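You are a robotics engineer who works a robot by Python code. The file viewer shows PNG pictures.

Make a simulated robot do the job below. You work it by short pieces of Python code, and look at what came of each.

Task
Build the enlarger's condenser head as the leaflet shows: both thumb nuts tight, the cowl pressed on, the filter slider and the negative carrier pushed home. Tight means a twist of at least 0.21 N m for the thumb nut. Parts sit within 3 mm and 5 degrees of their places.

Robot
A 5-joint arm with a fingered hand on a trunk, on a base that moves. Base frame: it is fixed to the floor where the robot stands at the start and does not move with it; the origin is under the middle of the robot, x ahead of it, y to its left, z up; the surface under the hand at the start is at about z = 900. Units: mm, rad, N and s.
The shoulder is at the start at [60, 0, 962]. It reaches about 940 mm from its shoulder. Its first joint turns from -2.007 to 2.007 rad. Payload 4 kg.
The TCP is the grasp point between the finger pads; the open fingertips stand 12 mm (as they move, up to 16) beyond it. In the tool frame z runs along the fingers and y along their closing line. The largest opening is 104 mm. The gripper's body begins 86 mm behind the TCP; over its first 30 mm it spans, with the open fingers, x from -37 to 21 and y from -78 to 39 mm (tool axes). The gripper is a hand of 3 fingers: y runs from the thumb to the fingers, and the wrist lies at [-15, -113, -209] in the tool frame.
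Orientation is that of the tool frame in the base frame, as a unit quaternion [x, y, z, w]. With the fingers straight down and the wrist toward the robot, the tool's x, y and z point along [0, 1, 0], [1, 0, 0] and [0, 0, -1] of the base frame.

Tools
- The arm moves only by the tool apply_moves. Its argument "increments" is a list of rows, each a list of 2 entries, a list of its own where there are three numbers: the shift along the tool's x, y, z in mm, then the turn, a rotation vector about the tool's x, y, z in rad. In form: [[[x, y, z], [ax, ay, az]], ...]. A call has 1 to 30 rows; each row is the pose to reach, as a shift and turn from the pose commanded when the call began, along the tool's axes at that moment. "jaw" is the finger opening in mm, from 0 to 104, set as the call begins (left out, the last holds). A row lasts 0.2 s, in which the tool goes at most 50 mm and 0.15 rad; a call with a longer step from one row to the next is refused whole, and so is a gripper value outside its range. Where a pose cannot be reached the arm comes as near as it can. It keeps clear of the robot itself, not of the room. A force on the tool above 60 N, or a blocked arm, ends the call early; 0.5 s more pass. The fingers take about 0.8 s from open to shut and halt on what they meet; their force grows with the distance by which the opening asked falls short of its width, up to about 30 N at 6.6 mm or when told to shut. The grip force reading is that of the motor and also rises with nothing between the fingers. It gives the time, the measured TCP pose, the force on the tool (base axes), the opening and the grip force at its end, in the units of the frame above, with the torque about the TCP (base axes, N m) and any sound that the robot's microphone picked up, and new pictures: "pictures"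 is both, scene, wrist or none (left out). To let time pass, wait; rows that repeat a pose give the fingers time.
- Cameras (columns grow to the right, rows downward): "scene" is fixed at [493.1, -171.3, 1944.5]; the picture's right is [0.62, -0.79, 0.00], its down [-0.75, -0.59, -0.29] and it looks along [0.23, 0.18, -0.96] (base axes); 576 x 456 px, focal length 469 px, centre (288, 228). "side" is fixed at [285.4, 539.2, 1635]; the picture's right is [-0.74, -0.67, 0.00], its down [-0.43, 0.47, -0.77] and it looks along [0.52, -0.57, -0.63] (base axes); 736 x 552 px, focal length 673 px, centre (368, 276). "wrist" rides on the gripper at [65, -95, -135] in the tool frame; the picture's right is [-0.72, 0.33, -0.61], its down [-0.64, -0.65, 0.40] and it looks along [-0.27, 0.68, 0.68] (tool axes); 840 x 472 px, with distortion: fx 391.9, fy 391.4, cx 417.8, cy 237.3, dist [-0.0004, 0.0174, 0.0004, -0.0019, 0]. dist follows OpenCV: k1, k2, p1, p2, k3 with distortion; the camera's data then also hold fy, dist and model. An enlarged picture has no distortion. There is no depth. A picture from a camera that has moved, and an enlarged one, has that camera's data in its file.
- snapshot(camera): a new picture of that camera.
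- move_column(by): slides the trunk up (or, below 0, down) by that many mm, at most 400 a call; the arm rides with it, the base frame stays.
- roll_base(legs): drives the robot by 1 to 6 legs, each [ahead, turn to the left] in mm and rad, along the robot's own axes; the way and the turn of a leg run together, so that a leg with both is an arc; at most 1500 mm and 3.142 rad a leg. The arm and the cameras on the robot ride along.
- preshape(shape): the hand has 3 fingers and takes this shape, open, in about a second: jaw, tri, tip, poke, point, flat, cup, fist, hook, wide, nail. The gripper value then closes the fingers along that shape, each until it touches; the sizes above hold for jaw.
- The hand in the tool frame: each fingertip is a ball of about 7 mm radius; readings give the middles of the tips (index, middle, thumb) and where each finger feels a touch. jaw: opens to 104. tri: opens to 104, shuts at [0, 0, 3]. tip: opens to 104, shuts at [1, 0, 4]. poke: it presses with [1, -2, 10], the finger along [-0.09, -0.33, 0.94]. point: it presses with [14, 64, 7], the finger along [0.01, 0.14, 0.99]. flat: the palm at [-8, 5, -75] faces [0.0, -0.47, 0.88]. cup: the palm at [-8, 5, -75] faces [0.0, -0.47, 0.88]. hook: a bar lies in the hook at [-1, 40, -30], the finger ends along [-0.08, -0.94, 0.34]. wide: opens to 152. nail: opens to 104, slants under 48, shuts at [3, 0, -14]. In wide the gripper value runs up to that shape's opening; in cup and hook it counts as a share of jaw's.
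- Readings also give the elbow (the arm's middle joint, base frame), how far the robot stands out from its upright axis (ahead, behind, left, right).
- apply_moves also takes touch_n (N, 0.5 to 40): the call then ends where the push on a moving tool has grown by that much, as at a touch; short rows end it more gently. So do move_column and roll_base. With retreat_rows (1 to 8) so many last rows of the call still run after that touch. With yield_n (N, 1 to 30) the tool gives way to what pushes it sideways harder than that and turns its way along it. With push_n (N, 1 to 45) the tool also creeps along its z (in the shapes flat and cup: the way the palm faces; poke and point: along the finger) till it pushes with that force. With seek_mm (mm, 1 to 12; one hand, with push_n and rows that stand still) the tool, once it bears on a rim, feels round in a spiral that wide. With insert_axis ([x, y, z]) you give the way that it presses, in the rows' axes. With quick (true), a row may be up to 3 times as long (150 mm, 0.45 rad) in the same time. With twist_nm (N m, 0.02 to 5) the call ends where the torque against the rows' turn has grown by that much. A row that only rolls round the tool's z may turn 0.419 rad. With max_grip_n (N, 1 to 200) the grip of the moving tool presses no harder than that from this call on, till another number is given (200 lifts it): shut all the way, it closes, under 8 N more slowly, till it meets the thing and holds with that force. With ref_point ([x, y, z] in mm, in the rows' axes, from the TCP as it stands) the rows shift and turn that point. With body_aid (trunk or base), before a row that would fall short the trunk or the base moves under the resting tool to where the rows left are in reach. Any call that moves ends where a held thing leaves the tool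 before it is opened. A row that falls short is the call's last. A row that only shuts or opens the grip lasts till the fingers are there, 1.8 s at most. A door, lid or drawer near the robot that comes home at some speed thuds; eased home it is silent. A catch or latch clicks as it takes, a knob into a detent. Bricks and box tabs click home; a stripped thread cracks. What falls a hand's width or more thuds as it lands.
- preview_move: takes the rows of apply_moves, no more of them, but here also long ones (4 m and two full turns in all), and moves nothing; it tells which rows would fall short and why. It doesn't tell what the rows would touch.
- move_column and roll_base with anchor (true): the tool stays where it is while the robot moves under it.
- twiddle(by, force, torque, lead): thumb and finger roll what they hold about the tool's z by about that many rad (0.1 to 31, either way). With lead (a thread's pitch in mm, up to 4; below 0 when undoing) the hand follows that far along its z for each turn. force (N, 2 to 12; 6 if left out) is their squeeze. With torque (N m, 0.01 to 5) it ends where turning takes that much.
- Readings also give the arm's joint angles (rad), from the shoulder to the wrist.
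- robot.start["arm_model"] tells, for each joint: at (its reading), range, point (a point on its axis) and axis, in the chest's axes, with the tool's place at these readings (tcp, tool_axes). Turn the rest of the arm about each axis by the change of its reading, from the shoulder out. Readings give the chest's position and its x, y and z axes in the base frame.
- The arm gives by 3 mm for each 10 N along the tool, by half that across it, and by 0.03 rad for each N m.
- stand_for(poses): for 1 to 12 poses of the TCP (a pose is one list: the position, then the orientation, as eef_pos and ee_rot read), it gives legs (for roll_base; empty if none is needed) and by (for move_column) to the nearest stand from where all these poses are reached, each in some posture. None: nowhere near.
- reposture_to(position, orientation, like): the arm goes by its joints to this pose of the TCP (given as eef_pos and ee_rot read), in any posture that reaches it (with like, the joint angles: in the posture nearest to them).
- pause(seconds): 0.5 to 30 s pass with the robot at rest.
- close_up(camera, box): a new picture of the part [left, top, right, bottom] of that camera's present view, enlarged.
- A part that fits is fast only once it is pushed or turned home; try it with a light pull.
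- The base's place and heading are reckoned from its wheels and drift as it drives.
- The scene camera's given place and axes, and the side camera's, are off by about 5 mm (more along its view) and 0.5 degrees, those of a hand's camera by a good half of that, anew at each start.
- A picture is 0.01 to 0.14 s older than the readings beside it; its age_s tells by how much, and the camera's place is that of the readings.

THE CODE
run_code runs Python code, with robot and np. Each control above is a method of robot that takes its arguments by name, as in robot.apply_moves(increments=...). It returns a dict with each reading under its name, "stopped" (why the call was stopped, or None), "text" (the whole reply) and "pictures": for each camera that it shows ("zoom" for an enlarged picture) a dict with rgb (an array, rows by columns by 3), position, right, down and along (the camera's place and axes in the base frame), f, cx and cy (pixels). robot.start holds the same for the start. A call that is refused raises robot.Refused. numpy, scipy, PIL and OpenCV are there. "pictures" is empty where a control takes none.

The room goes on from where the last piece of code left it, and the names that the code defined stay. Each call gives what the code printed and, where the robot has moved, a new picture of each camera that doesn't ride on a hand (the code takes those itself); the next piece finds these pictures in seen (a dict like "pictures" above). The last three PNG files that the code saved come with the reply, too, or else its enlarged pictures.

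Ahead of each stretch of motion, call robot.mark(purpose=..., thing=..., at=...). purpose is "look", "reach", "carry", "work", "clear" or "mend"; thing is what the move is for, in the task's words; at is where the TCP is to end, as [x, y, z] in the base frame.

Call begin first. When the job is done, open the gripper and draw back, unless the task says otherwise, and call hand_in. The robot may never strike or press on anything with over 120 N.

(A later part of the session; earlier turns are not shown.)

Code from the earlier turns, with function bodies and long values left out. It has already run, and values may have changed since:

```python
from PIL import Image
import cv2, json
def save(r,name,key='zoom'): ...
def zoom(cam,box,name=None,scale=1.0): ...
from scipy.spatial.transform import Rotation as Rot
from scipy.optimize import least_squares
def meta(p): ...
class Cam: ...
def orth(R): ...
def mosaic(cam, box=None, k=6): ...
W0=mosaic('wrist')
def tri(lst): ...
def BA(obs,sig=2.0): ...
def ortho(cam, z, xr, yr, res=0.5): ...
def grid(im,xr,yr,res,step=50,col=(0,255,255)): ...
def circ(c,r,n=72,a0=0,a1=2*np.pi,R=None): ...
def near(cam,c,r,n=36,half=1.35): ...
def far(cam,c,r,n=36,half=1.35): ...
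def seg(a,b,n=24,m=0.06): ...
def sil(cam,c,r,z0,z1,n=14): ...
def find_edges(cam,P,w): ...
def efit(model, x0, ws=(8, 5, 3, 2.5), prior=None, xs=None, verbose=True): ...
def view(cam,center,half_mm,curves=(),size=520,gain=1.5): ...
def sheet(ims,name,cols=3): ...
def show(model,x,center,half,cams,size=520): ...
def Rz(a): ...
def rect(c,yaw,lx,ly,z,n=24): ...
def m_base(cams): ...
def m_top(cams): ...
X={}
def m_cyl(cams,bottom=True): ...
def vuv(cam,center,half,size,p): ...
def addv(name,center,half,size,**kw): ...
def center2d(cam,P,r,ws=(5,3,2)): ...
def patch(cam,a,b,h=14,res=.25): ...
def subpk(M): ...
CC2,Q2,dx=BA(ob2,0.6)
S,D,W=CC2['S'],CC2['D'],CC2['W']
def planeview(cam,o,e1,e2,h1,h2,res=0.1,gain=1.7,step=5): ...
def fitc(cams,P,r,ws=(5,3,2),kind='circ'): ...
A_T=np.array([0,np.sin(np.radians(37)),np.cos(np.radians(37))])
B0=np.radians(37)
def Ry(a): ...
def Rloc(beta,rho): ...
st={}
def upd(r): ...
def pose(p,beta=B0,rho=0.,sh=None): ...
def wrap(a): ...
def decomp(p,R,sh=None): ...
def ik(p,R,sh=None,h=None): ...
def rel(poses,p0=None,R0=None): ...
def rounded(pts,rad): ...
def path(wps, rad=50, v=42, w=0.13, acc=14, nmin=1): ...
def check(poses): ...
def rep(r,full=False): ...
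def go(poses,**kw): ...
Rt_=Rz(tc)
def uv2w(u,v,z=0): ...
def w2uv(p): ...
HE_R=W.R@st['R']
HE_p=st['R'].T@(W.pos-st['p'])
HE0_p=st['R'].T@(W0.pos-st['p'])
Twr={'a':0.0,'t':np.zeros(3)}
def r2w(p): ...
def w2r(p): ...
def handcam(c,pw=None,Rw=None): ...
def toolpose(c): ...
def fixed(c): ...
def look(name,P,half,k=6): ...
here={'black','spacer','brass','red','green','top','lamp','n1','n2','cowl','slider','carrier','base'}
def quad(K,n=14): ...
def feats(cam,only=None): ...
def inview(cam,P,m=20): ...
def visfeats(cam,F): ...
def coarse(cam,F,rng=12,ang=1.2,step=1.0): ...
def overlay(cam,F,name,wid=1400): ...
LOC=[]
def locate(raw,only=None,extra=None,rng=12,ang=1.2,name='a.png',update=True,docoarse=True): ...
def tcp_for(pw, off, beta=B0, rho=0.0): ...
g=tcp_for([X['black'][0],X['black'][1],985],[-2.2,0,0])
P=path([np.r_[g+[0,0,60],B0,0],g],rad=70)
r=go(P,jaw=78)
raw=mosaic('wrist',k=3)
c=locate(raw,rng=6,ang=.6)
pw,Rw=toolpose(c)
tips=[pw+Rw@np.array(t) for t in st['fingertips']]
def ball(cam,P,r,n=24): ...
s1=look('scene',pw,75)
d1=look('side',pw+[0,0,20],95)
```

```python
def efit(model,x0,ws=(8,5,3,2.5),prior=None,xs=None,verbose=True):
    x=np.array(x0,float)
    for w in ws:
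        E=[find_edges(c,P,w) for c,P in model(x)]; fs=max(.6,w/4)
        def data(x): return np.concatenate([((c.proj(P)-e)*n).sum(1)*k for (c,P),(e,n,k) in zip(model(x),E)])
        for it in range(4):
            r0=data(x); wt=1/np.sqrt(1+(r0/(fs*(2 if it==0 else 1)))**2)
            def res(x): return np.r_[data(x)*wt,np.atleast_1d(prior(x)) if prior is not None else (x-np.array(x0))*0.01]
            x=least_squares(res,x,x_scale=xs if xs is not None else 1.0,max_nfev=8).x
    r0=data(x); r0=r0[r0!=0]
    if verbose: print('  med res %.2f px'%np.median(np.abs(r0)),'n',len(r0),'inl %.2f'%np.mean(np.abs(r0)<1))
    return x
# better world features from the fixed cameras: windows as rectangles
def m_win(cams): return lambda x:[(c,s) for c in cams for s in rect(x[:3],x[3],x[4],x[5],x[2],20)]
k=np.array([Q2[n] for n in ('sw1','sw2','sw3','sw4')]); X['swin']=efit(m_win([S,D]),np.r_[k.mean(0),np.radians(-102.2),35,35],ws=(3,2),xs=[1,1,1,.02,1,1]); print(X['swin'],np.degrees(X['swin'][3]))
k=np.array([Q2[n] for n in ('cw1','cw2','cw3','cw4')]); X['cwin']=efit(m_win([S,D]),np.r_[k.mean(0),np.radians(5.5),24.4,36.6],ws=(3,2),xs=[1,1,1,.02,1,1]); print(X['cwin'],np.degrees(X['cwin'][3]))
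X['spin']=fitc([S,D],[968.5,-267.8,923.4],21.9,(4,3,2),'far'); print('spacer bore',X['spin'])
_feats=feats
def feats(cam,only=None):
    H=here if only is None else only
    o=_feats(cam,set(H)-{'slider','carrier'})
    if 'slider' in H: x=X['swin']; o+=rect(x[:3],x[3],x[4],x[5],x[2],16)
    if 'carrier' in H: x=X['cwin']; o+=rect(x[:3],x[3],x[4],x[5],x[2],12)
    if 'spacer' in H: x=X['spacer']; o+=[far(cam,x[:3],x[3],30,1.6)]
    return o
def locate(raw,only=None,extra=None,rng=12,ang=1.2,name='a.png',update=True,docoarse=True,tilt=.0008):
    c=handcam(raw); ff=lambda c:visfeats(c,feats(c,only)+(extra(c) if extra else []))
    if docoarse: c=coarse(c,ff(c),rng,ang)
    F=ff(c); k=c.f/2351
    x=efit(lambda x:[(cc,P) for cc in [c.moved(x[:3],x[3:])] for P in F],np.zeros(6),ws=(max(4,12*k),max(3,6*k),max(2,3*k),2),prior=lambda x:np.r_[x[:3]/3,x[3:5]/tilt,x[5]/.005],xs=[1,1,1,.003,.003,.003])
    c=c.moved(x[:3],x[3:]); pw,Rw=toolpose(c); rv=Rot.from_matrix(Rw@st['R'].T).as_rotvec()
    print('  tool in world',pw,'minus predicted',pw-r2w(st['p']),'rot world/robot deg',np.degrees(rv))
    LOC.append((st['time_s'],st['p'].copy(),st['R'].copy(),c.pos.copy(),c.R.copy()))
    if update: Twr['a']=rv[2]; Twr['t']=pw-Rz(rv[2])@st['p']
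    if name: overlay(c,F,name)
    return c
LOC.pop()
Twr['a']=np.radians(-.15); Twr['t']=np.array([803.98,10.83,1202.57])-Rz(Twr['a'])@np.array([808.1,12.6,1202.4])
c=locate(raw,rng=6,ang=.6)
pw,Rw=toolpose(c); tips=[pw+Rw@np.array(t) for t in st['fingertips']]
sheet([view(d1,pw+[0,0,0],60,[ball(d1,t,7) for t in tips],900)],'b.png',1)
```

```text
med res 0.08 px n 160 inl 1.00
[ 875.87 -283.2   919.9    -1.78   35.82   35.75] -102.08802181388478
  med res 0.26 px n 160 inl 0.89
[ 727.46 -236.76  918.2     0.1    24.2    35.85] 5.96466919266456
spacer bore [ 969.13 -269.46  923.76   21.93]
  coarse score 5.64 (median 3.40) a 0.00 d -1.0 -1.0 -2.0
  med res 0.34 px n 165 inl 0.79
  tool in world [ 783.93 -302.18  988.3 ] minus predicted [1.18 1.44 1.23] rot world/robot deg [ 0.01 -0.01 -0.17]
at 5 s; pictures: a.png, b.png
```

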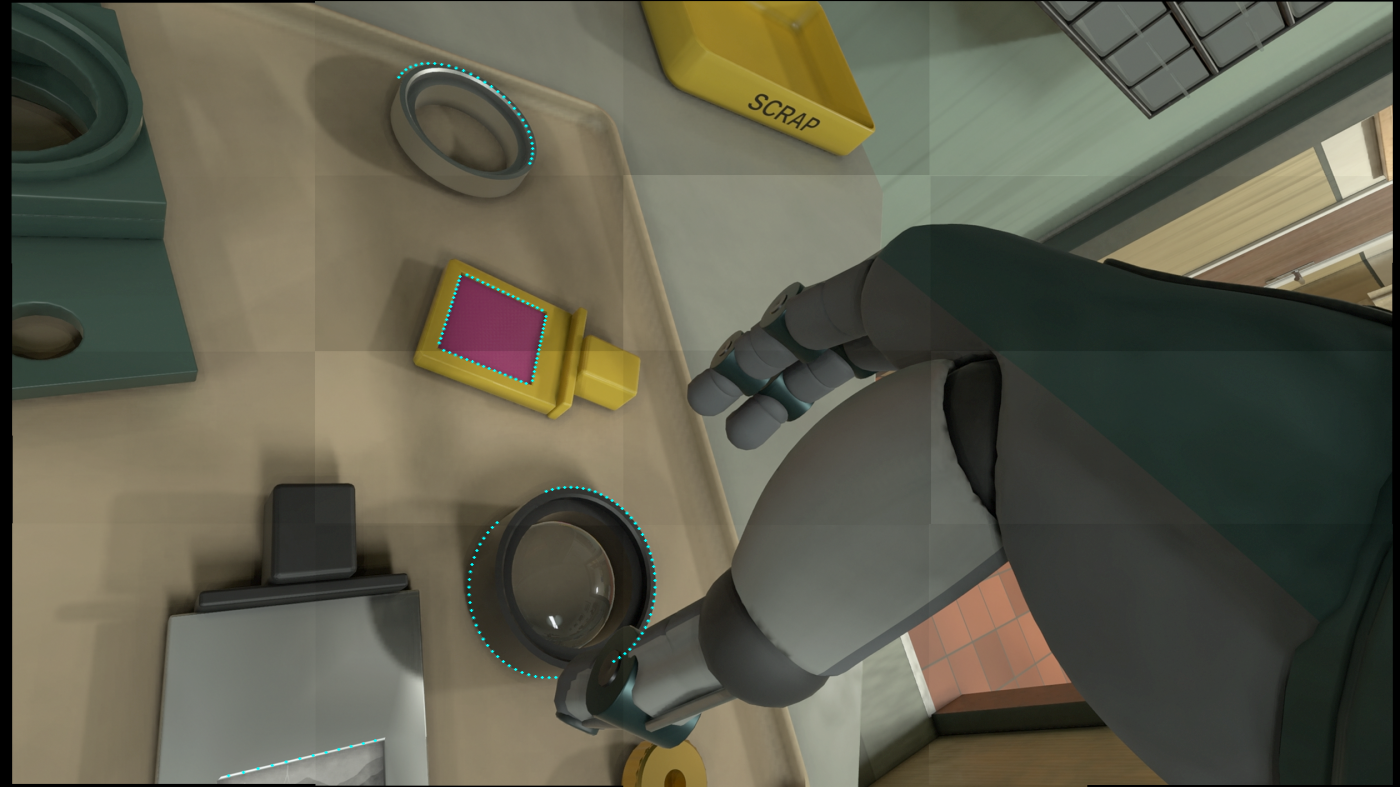

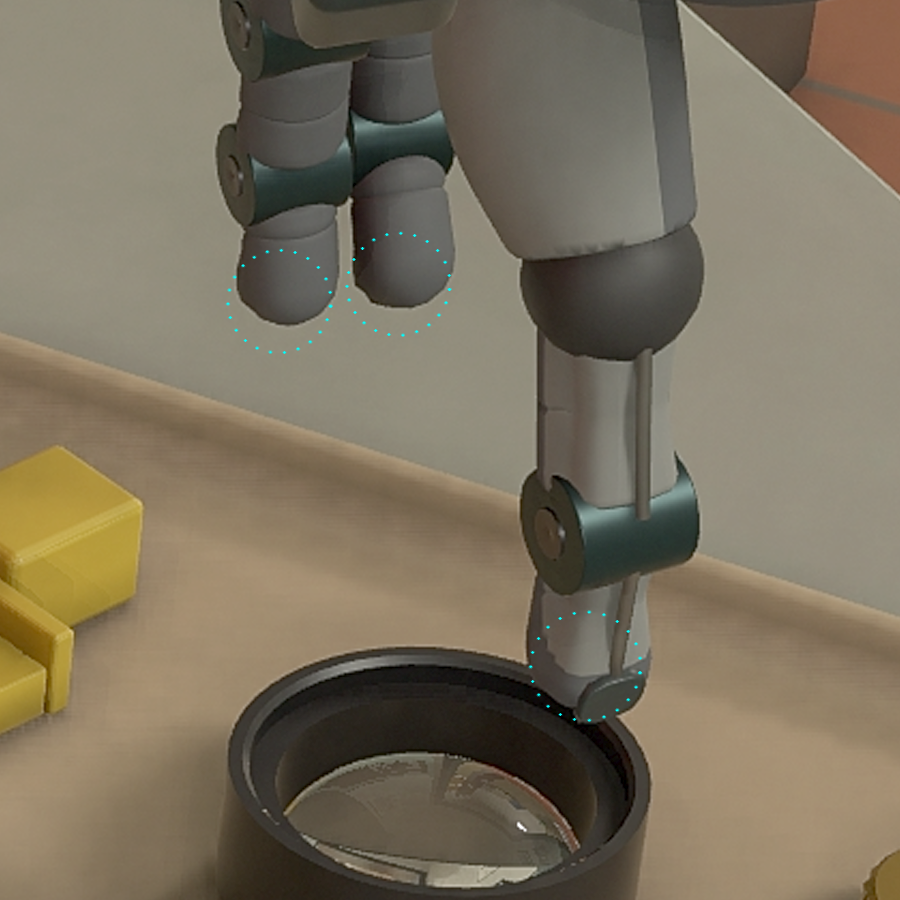

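```python
def fitcam(c,F,ws=(4,3,2),tilt=.003):
    x=efit(lambda x:[(cc,P) for cc in [c.moved(x[:3],x[3:])] for P in F],np.zeros(6),ws=ws,prior=lambda x:np.r_[x[:3]/3,x[3:5]/tilt,x[5]/.005],xs=[1,1,1,.003,.003,.003])
    return c.moved(x[:3],x[3:])
xg=X['green']; gh=xg[:3]+Rz(xg[3])@[-xg[6],0,0]
F=visfeats(c,feats(c,{'black','slider','carrier'}))+[circ(gh,xg[7],40)[inview(c,circ(gh,xg[7],40),40)]]
F=[f for f in F if len(f)>5]
c2=fitcam(c,F,(8,6,4,3,2)); pw,Rw=toolpose(c2); print(pw,np.degrees(Rot.from_matrix(Rw@st['R'].T).as_rotvec()))
F+=[circ(X['spacer'][:3],28.85),circ(Q2['n2'],4.3,30)]
sheet([view(c2,P,h,F,500) for P,h in [(X['black'][:3]-[0,0,8],42),(X['swin'][:3],30),(X['spacer'][:3],40),(gh,20),(X['cwin'][:3]+[10,0,0],28),(Q2['n2'],20)]],'a.png')
```

```text
med res 0.39 px n 163 inl 0.82
[ 783.95 -302.21  988.65] [ 0.2   0.11 -0.22]
at 5 s; pictures: a.png
```

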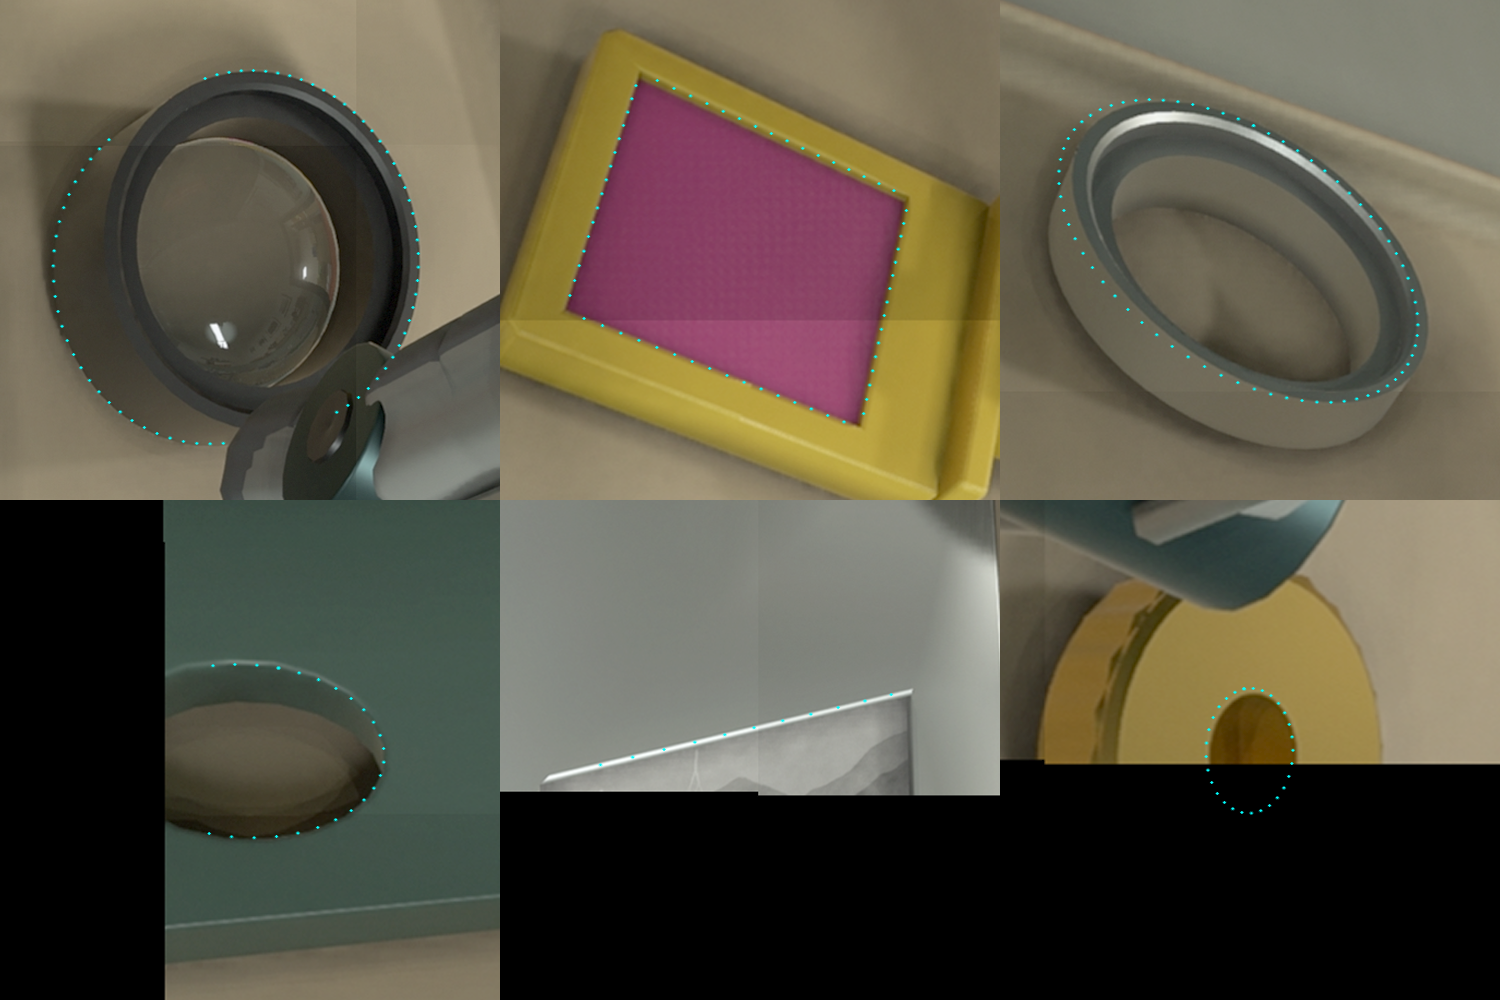

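```python
X['spacer'][:3]=[969.13,-269.46,927.7]; X['spacer'][4]=12
def hold(n=1): return [(st['p'].copy(),st['R'].copy())]*n
def grip(jaw=0,n=1,**kw):
    r=upd(robot.apply_moves(increments=[[[0,0,0],[0,0,0]]]*n,jaw=jaw,**kw)); rep(r); return r
g=tcp_for([X['black'][0],X['black'][1],931.5],[-2.4,-0.3,0]); print(g,st['p'])
r=go(path([np.r_[g,B0,0]],v=25,acc=12))
r=grip(0,max_grip_n=14)
d1=look('side',r2w(st['p']),60); raw=mosaic('wrist',[300,180,560,440],3); c=handcam(raw)
sheet([view(d1,r2w(st['p']),58,[],760),view(c,r2w(st['p']),58,[circ(X['black'][:3],28.85)],760)],'a.png',2)
```

```text
[ 786.71 -303.16  930.1 ] [ 787.7 -301.9  986.9]
t 6.1 p [ 788.3 -304.3  928.9] az/beta/rho/off [-33.81  36.84  -0.12   0.03] F [0.5, 0.0, -0.6] T [-0.02, -0.02, -0.04] w 77.8 g 0.0 stopped None
    fingertips: [[6.3, 45.7, 4.5], [-11.2, 45.8, 4.6], [-0.2, -47.2, 2.6]]
    joints allow a turn about the tool's z of: [0.0, 0.0]
t 7.6 p [ 788.1 -304.1  929. ] az/beta/rho/off [-33.8   36.84  -0.12   0.03] F [-0.5, 0.4, 0.1] T [0.03, -0.02, -0.01] w 51.8 g 14.2 stopped None
    mean force: [-0.17, -0.21, -0.06]
    fingertips: [[5.7, 31.6, 4.3], [-11.1, 30.8, 4.5], [-0.1, -36.5, 2.6]]
    touch: [[4.8, 25.7, 3.3], [-9.8, 24.7, 3.8], [-0.9, -31.2, 2.9]]
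    joints allow a turn about the tool's z of: [0.0, 0.0]
at 8 s; pictures: scene, side, a.png
```

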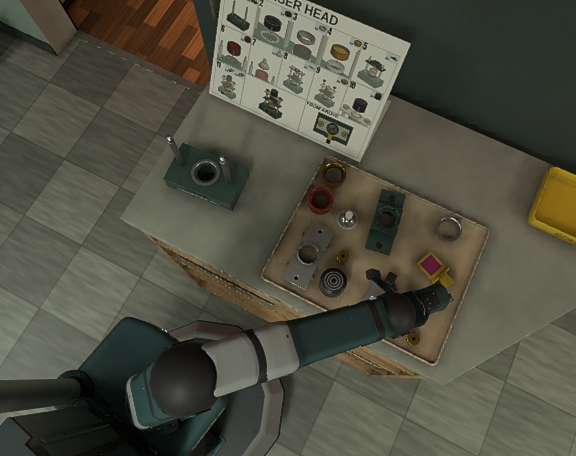

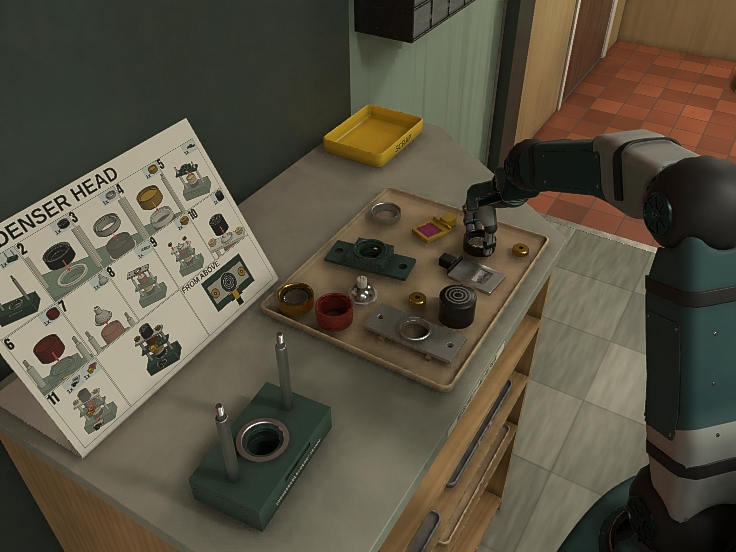

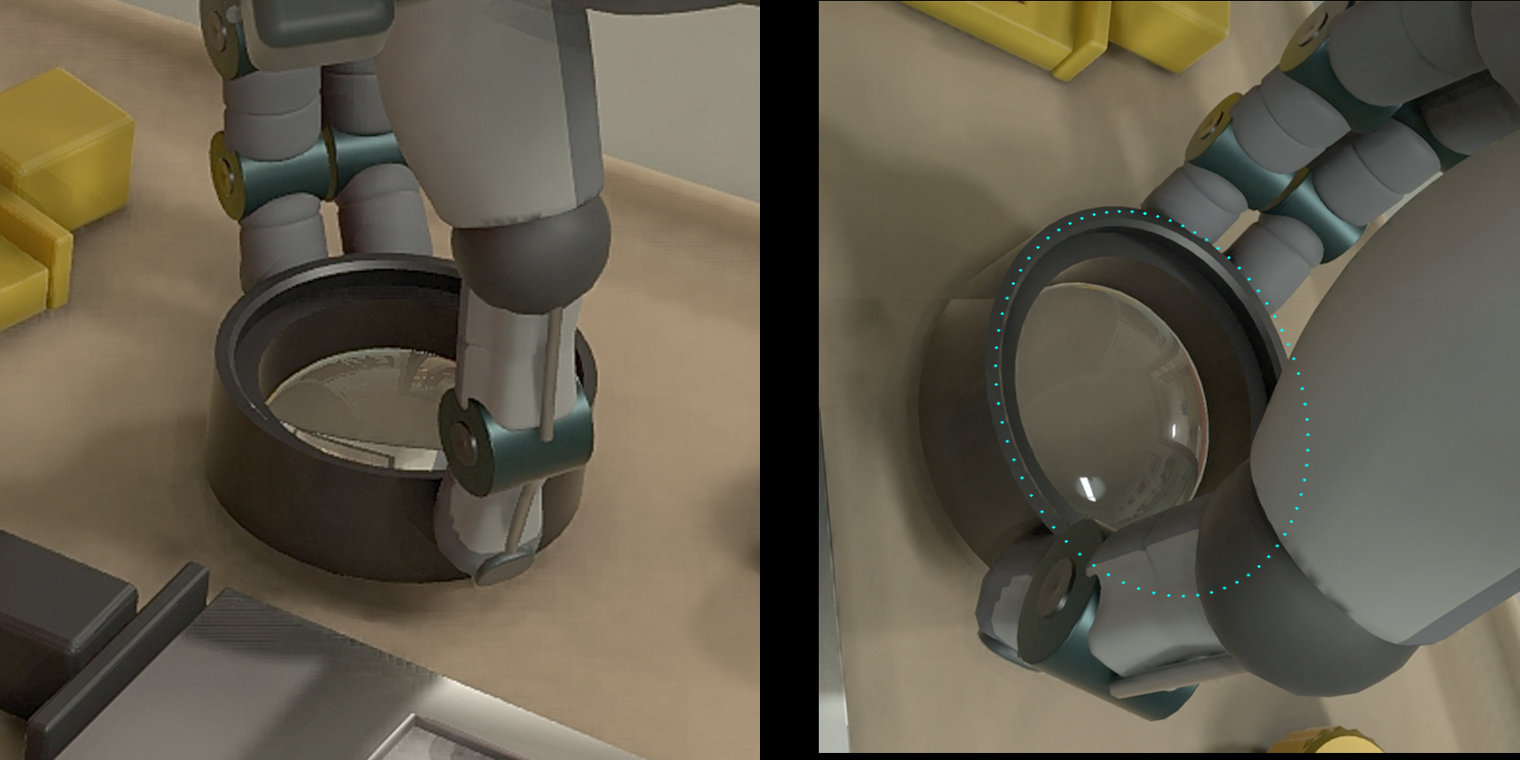

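```python
def toolcam(raw): return Cam(HE_p,HE_R,raw.f,raw.cx,raw.cy,raw.img,'wrist')
def m_held(tc,r,h,r2=None):
    # ring in tool frame: x = top centre, tilt about x,y ; tool z points down
    def m(x):
        R=Rot.from_rotvec([x[3],x[4],0]).as_matrix(); c=x[:3]
        o=[(tc,circ(c,r,40,np.radians(60),np.radians(150),R)),(tc,circ(c,r,40,np.radians(-65),np.radians(55),R)),(tc,circ(c+R@[0,0,h],r,36,np.radians(-70),np.radians(15),R))]
        if r2: o.append((tc,circ(c,r2,40,np.radians(-65),np.radians(-10),R)))
        return o
    return m
def fit_held(raw,x0,r=28.85,h=20,ws=(12,8,5,3,2)):
    tc=toolcam(raw); m=m_held(tc,r,h)
    x=efit(m,list(x0)+[0,0],ws=ws,prior=lambda x:np.r_[(x[:3]-x0)*.1,x[3:]/.01],xs=[1,1,1,.03,.03])
    print('held',x[:3],np.degrees(x[3:])); return x,view(tc,x[:3],48,[P for _,P in m(x)],640)
xh,im=fit_held(raw,np.array([-1.5,-2,-4.5])); sheet([im],'a.png',1)
```

```text
med res 0.69 px n 91 inl 0.70
held [-0.54 -3.58 -7.72] [2.82 1.64]
at 8 s; pictures: a.png
```

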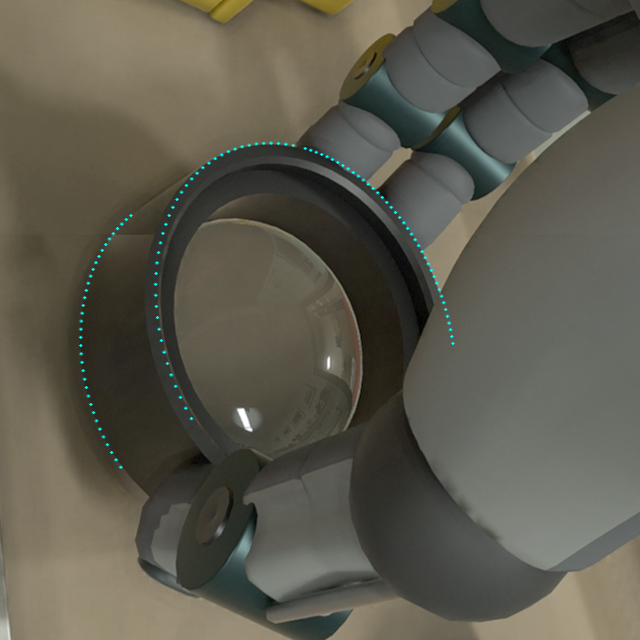

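```python
AX=X['base'][:2].copy(); ZR=X['base'][2]+4.05
g=tcp_for([AX[0],AX[1],ZR+24+8],[-1,-2,-5])
robot.mark(purpose='carry',thing='black lens cell',at=(g-[0,0,12]).tolist())
p=st['p']; top=1135
P=path([p+[0,0,70],np.r_[g[:2]+(p-g)[:2]*.3,top],np.r_[g[:2],top],np.r_[g,B0,0]],rad=[55,80,40]); check(P)
def clear_posts(P,rr=35,low=25):
    m=1e9
    for (p0,_),(p1,_) in zip(P[:-1],P[1:]):
        for t in np.linspace(0,1,6):
            q=r2w(p0+(p1-p0)*t)
            for sg in (1,-1):
                c=X['base'][:3]+Rz(X['base'][3])@[0,sg*60,0]
                m=min(m,np.hypot(max(0,np.linalg.norm((q-c)[:2])-rr-7),max(0,q[2]-low-1083.3)))
    print('post clearance %.0f'%m); return m
clear_posts(P)
r=go(P)
def views(Pw,half=60,wbox=[230,150,600,472],k=3):
    return look('scene',Pw,half),look('side',Pw,half),mosaic('wrist',wbox,k)
s1,d1,raw=views([AX[0],AX[1],970],55,None)
c=locate(raw,rng=5,ang=.3)
sheet([view(cc,[AX[0],AX[1],970],52,[circ([AX[0],AX[1],ZR],32.85)],620) for cc in (s1,d1,c)],'b.png')
```

```text
rows 21 ok jmin [-0.49 -0.16  1.63  0.46 -0.  ] jmax [ 0.6   0.27  1.99  0.94 -0.  ] dmax 531
post clearance 12
t 12.2 p [734.2 247.3 976.7] az/beta/rho/off [28.15 36.8  -0.07 -0.09] F [0.8, 0.6, -0.1] T [-0.02, 0.04, -0.01] w 48.9 g 13.8 stopped None
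    fingertips: [[5.7, 31.6, 4.3], [-11.1, 30.8, 4.5], [0.1, -34.9, 2.9]]
    touch: [[4.8, 25.7, 3.7], [-10.2, 25.3, 4.1], [-1.3, -29.3, 2.6]]
    joints allow a turn about the tool's z of: [0.0, 0.0]
  coarse score 4.33 (median 1.86) a -0.30 d 1.0 2.0 2.0
  med res 0.48 px n 158 inl 0.80
  tool in world [730.69 244.74 976.93] minus predicted [-1.35 -2.44 -1.17] rot world/robot deg [0.05 0.01 0.23]
at 12 s; pictures: scene, side, a.png, b.png
```

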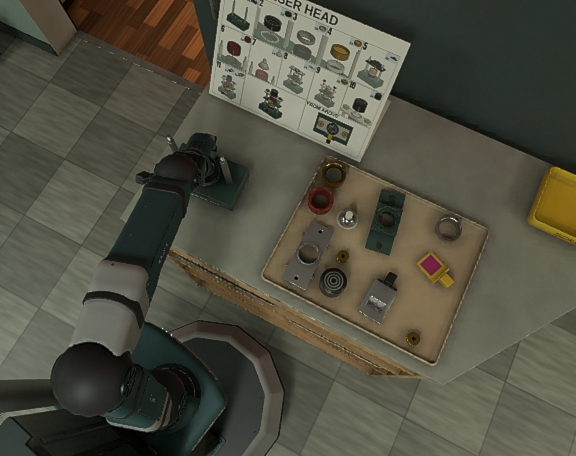

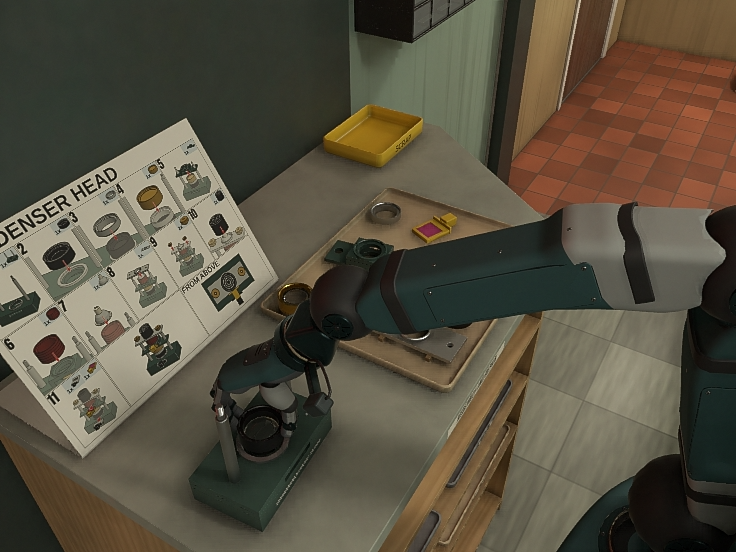

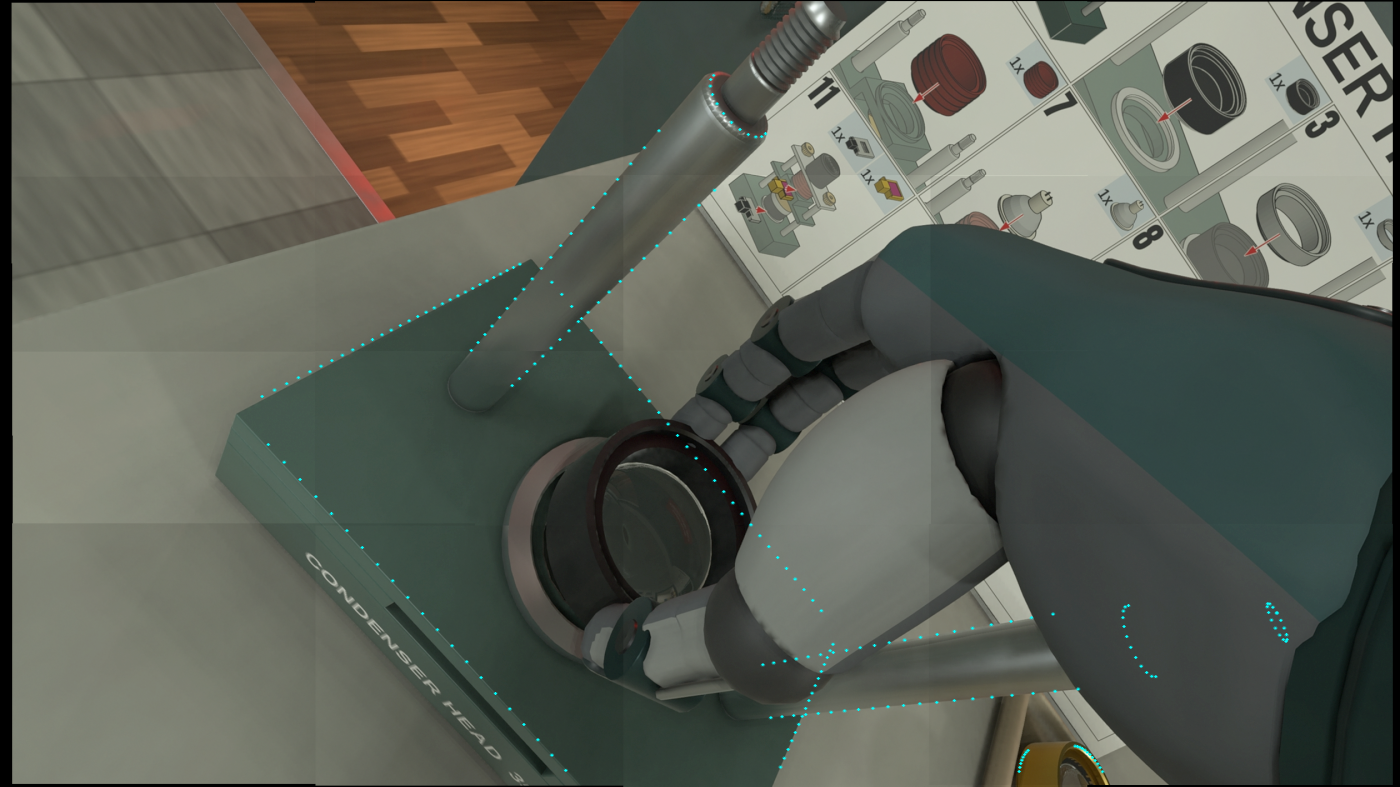

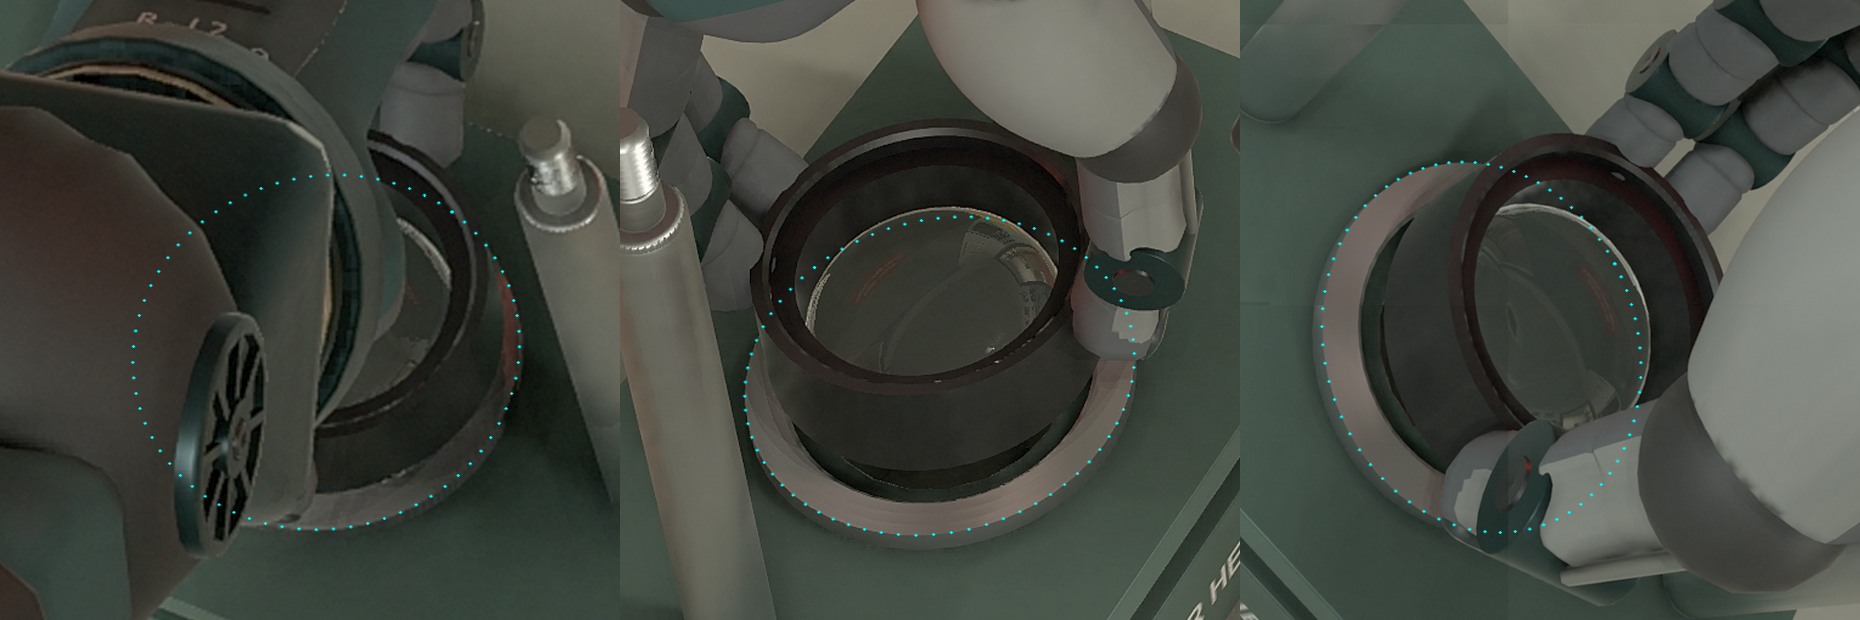

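```python
xi=efit(lambda x:[(D,near(D,X['black'][:3],x[0],40,1.5)),(S,near(S,X['black'][:3],x[0],40,1.5))],[26.2],ws=(3,2)); print('inner',xi)
xi=efit(lambda x:[(D,far(D,X['black'][:3],x[0],40,1.2))],[26.5],ws=(3,2)); print('inner far',xi)
def tiltR(a,b): return Rot.from_rotvec([a,b,0]).as_matrix()
def arcw(cam,c,r,a0,a1,R=None,n=30):
    # arc angles in degrees, counted from the direction toward the camera
    a=np.arctan2(cam.pos[1]-c[1],cam.pos[0]-c[0]); return circ(c,r,n,a+np.radians(a0),a+np.radians(a1),R)
def m_ring(spec,h):
    def m(x):
        R=tiltR(x[3],x[4]); c=x[:3]
        return [(cam,arcw(cam,c-R@[0,0,h if dz=='b' else dz],r,a0,a1,R,max(8,int(abs(a1-a0)/3.5)))) for cam,r,dz,a0,a1 in spec]
    return m
def gridinit(m,x0,rng=3.5,step=.5,rz=None):
    x0=np.array(x0,float); M=m(x0); g=np.arange(-rng,rng+.01,step); gz=g if rz is None else np.arange(-rz,rz+.01,step)
    Dl=np.stack([a.ravel() for a in np.meshgrid(g,g,gz)],1); sc=np.zeros(len(Dl)); cache={}
    for cam,P in M:
        if id(cam) not in cache:
            uv=np.vstack([cam.proj(Q_) for c_,Q_ in M if c_ is cam]); lo=np.maximum(uv.min(0)-150,0).astype(int); hi=(uv.max(0)+150).astype(int)
            ppm=cam.f/np.linalg.norm(P[0]-cam.pos); im=cv2.GaussianBlur(np.sqrt(cam.img[lo[1]:hi[1],lo[0]:hi[0]].astype('f4'))*12,(0,0),max(1,ppm*step*.45))
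            k=max(1,ppm*step*.45); cache[id(cam)]=(lo,cv2.Sobel(im,cv2.CV_32F,1,0)/8*k,cv2.Sobel(im,cv2.CV_32F,0,1)/8*k)
        lo,gx,gy=cache[id(cam)]; t=np.gradient(cam.proj(P),axis=0); t/=np.linalg.norm(t,axis=1,keepdims=True)
        uv=(cam.proj(P[None]+Dl[:,None])-lo-.5).astype('f4')
        e=np.linalg.norm(-cv2.remap(gx,uv[...,0],uv[...,1],1)*t[None,:,1,None]+cv2.remap(gy,uv[...,0],uv[...,1],1)*t[None,:,0,None],axis=2)
        sc+=np.minimum(e,4).sum(1)
    x0[:3]+=Dl[sc.argmax()]; return x0
def fit_ring(spec,h,x0,name='a.png',tilt=.01,half=45,rng=3.5):
    m=m_ring(spec,h); x=gridinit(m,list(x0)+[0,0],rng); x1=x.copy()
    x=efit(m,x,ws=(4,3,2),prior=lambda x:np.r_[(x[:3]-x1[:3])*.1,x[3:]/tilt],xs=[1,1,1,.03,.03])
    print('ring top',x[:3],'off axis',x[:2]-AX,'tilt',np.degrees(x[3:]))
    cams=[]; [cams.append(s[0]) for s in spec if not any(s[0] is q for q in cams)]
    sheet([view(cc,x[:3]-[0,0,h/2],half,[P for c_,P in m(x) if c_ is cc],620,2.0) for cc in cams],name,len(cams)); return x
spec=[(d1,28.85,0,-170,40),(d1,26.4,0,-90,40),(d1,28.85,'b',-60,35),(s1,28.85,0,10,140),(s1,26.4,0,10,90),(s1,28.85,'b',0,80)]
x=fit_ring(spec,20,[AX[0],AX[1],982])
```

```text
med res 0.22 px n 80 inl 0.86
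inner [26.75]
  med res 0.11 px n 38 inl 1.00
inner far [26.78]
  med res 0.21 px n 196 inl 0.89
ring top [730.22 242.92 981.88] off axis [ 1.67 -1.94] tilt [-0.28  0.56]
at 12 s; pictures: a.png
```

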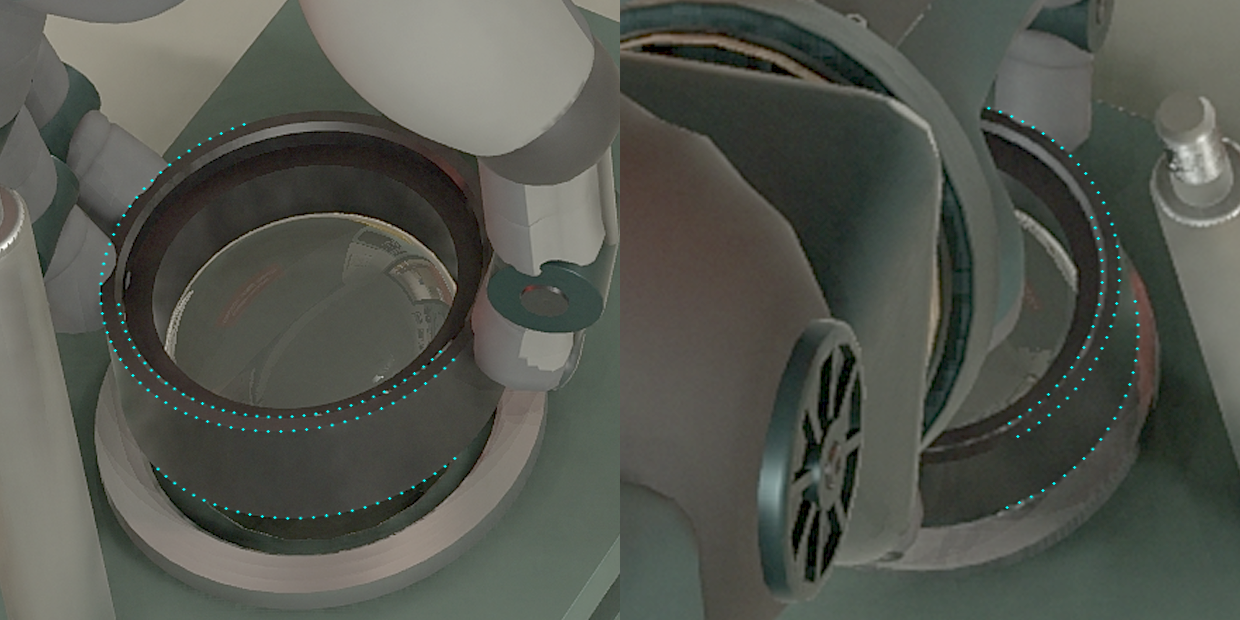

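```python
def nudge(ds,**kw):
    # world-axis shifts from the commanded pose; keeps the lean, follows the arm's yaw
    az,b,ro,off=decomp(st['p'],st['R']); R0=pose(st['p'],b,ro); rows=[]
    for d in ds:
        d=np.r_[d,0,0][:5]; p=st['p']+Rz(-Twr['a'])@d[:3]; R=pose(p,b+d[3],ro+d[4])
        rows.append([(st['R'].T@(p-st['p'])).round(3).tolist(),Rot.from_matrix(R0.T@R).as_rotvec().round(5).tolist()])
    r=upd(robot.apply_moves(increments=rows,**kw)); rep(r); return r
dx,dy=AX-x[:2]; dx+=.15
r=nudge([[dx,dy,z] for z in (-1,-2.5,-4,-5.5,-7,-8.3,-9.5)],touch_n=4)
s1=look('scene',[AX[0],AX[1],965],50); d1=look('side',[AX[0],AX[1],965],50)
spec=[(d1,28.85,0,-170,40),(d1,26.75,0,-90,40),(d1,28.85,'b',-60,35),(s1,28.85,0,10,140),(s1,26.75,0,10,90),(s1,28.85,'b',0,80)]
x=fit_ring(spec,20,[AX[0],AX[1],974])
```

```text
t 14.3 p [730.8 250.3 971.2] az/beta/rho/off [28.64 36.78  0.39 -0.12] F [1.1, 0.1, -0.3] T [0.02, -0.01, 0.01] w 48.6 g 14.3 stopped stopped in row 7: the force on the tool changed by as much as was asked; the commanded pose now lies on the row's line, as far along as the tool got
    fingertips: [[5.7, 31.6, 4.3], [-11.1, 30.8, 4.5], [0.1, -34.9, 2.9]]
    touch: [[5.1, 26.0, 4.5], [-9.5, 25.8, 3.9], [-1.5, -30.2, 2.9]]
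    joints allow a turn about the tool's z of: [0.0, 0.0]
    stopped in row 7: the force on the tool changed by as much as was asked; the commanded pose now lies on the row's line, as far along as the tool got
  med res 0.15 px n 198 inl 0.90
ring top [727.93 244.86 975.02] off axis [-0.62 -0.01] tilt [0.06 0.71]
at 14 s; pictures: scene, side, a.png
```

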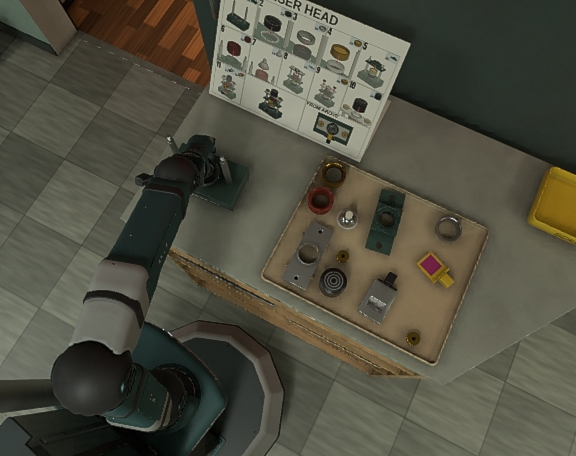

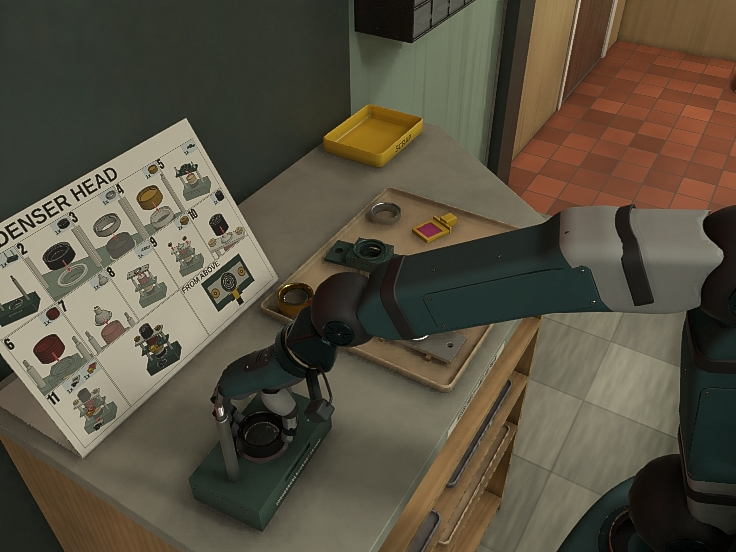

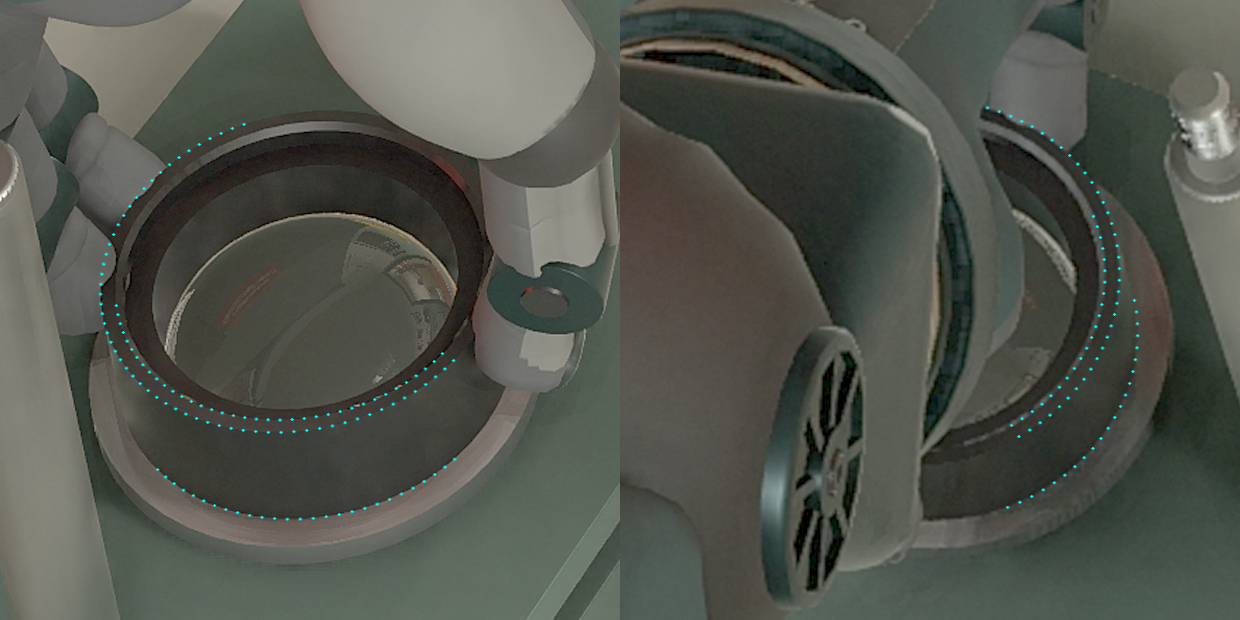

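```python
r=nudge([[0.3,0,-1.0],[0.3,0,-2.0]])
here.discard('black')
def leave(jaw,dz,**kw):
    P=hold()+path([st['p']+[0,0,dz]],v=48,acc=16); assert check(P); return go(P,jaw=jaw,**kw)
robot.mark(purpose='clear',thing='black lens cell',at=(st['p']+[0,0,140]).tolist())
r=leave(78,140)
s1=look('scene',[AX[0],AX[1],965],50); d1=look('side',[AX[0],AX[1],965],50)
spec=[(d1,28.85,0,-180,180),(d1,26.75,0,-180,180),(d1,28.85,'b',-60,60),(s1,28.85,0,10,140),(s1,26.75,0,10,90),(s1,28.85,'b',0,80)]
x=fit_ring(spec,20,[AX[0],AX[1],973.5],'b.png')
```

```text
t 15.0 p [732.6 248.9 968.3] az/beta/rho/off [28.36 36.84  0.11 -0.04] F [0.9, -0.1, 1.5] T [0.0, -0.05, -0.01] w 48.7 g 13.8 stopped None
    fingertips: [[6.5, 30.2, 4.5], [-11.2, 29.5, 4.6], [0.1, -34.9, 2.9]]
    touch: [[4.4, 26.3, 3.9], [-9.5, 26.4, 4.3], [0.1, -30.2, 2.9]]
    joints allow a turn about the tool's z of: [0.0, 0.0]
rows 6 ok jmin [-0.49 -0.04  1.67  0.47  0.  ] jmax [-0.49  0.03  2.    0.87  0.  ] dmax 522
t 17.6 p [ 731.8  248.6 1107.8] az/beta/rho/off [28.32 36.78  0.14  0.07] F [-0.3, 0.0, 0.0] T [0.0, 0.03, 0.02] w 78.5 g 0.1 stopped None
    fingertips: [[5.0, 46.9, 4.5], [-11.2, 46.2, 3.7], [-0.3, -47.7, 3.0]]
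    joints allow a turn about the tool's z of: [0.0, 0.0]
  med res 0.13 px n 312 inl 0.94
ring top [727.94 244.67 973.43] off axis [-0.61 -0.19] tilt [-0.21 -0.11]
at 18 s; pictures: scene, side, b.png
```

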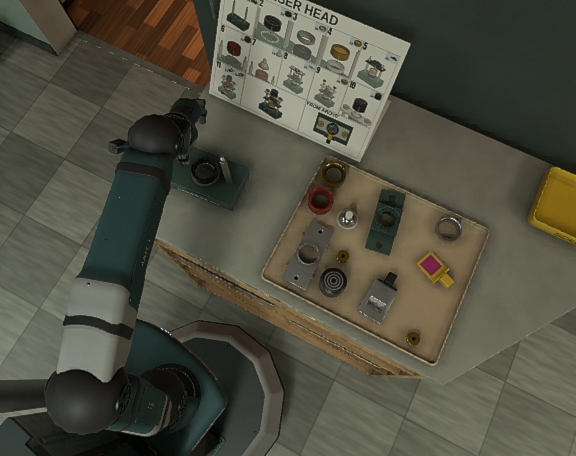

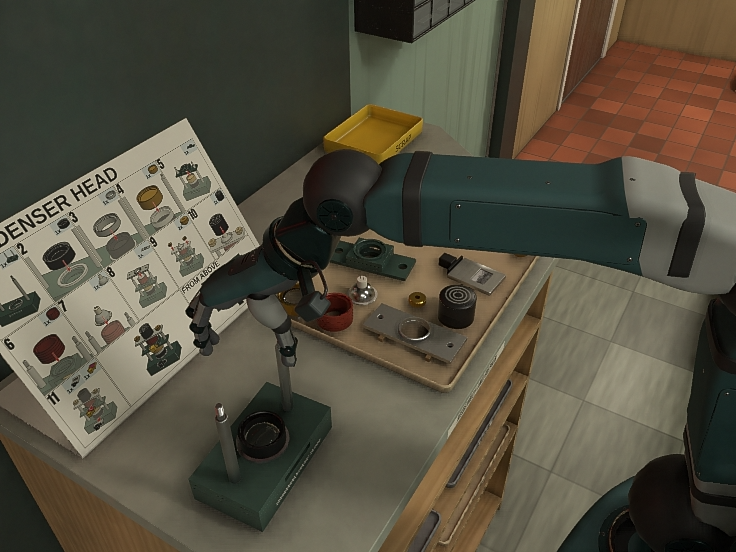

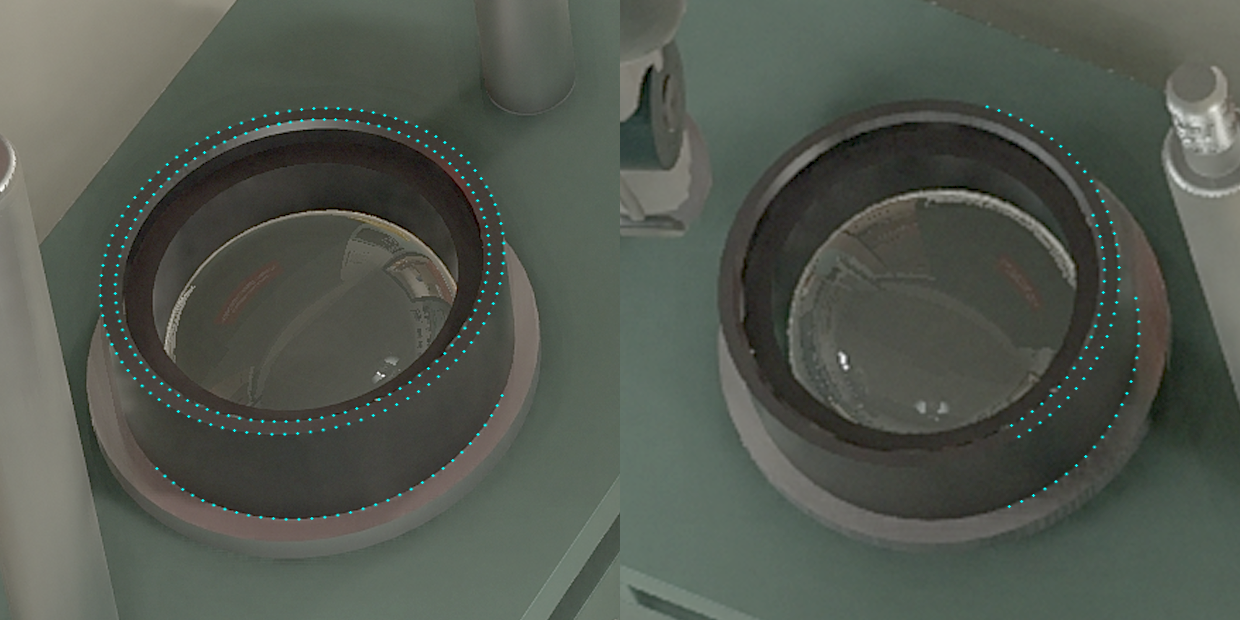

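```python
def br(alpha,gamma=0.,flip=False):
    # alpha: tool x tilted up; gamma: tool y tilted up (degrees)
    a,g_=np.radians([alpha,gamma]); gt=np.array([-np.sin(a),-np.sin(g_),0]); gt[2]=np.sqrt(1-gt@gt)
    return br_g(gt,flip)
def br_g(gt,flip=False):
    b=np.arccos(A_T@gt)*(-1 if flip else 1); g0=Rloc(b,0).T@[0,0,-1.]
    u=g0-A_T*(g0@A_T); v=gt-A_T*(gt@A_T)
    return b,-np.arctan2(np.cross(u,v)@A_T,u@v)
sheet([planeview(c_,[0,0,919],-Rt_[:,1],Rt_[:,0],(400,540),(870,970),0.25,step=10) for c_ in (S,D,c2)],'a.png')
for al in (0,8,11,14):
    b,ro=br(al); g=tcp_for([969.13,-269.46,921.4],[-2.4,-.5,4.5],b,ro); R=pose(g,b,ro)
    tips=[w2uv(r2w(g+R@np.array(t))) for t in [[6.2,41,4.5],[-11.2,41,4.5],[0,-42.5,2.8]]]
    print(al,np.degrees([b,ro]),'closing az',np.degrees(np.arctan2(R[1,1],R[0,1])).round(1),np.round(tips,1).tolist(),'rim gap',round(np.hypot(tips[0][0]-944,tips[0][2]-918.5)-9.5,1),ik(g+[0,0,50],R)[1])
```

```text
0 [37. -0.] closing az -23.0 [[941.6, -460.4, 921.4], [932.0, -475.0, 921.4], [868.6, -419.5, 923.1]] rim gap -5.7 644.9708095000724
8 [37.73 13.14] closing az -34.2 [[937.8, -467.8, 922.6], [925.7, -480.1, 920.2], [873.9, -413.7, 923.4]] rim gap -2.0 638.0269207625496
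11 [38.38 17.9 ] closing az -38.1 [[936.0, -470.3, 923.0], [923.2, -481.6, 919.7], [876.0, -411.9, 923.5]] rim gap -0.3 633.5167622129396
14 [39.2 22.5] closing az -41.9 [[934.2, -472.5, 923.5], [920.8, -482.8, 919.3], [878.1, -410.3, 923.6]] rim gap 1.5 628.1129814857733
at 18 s; pictures: a.png
```

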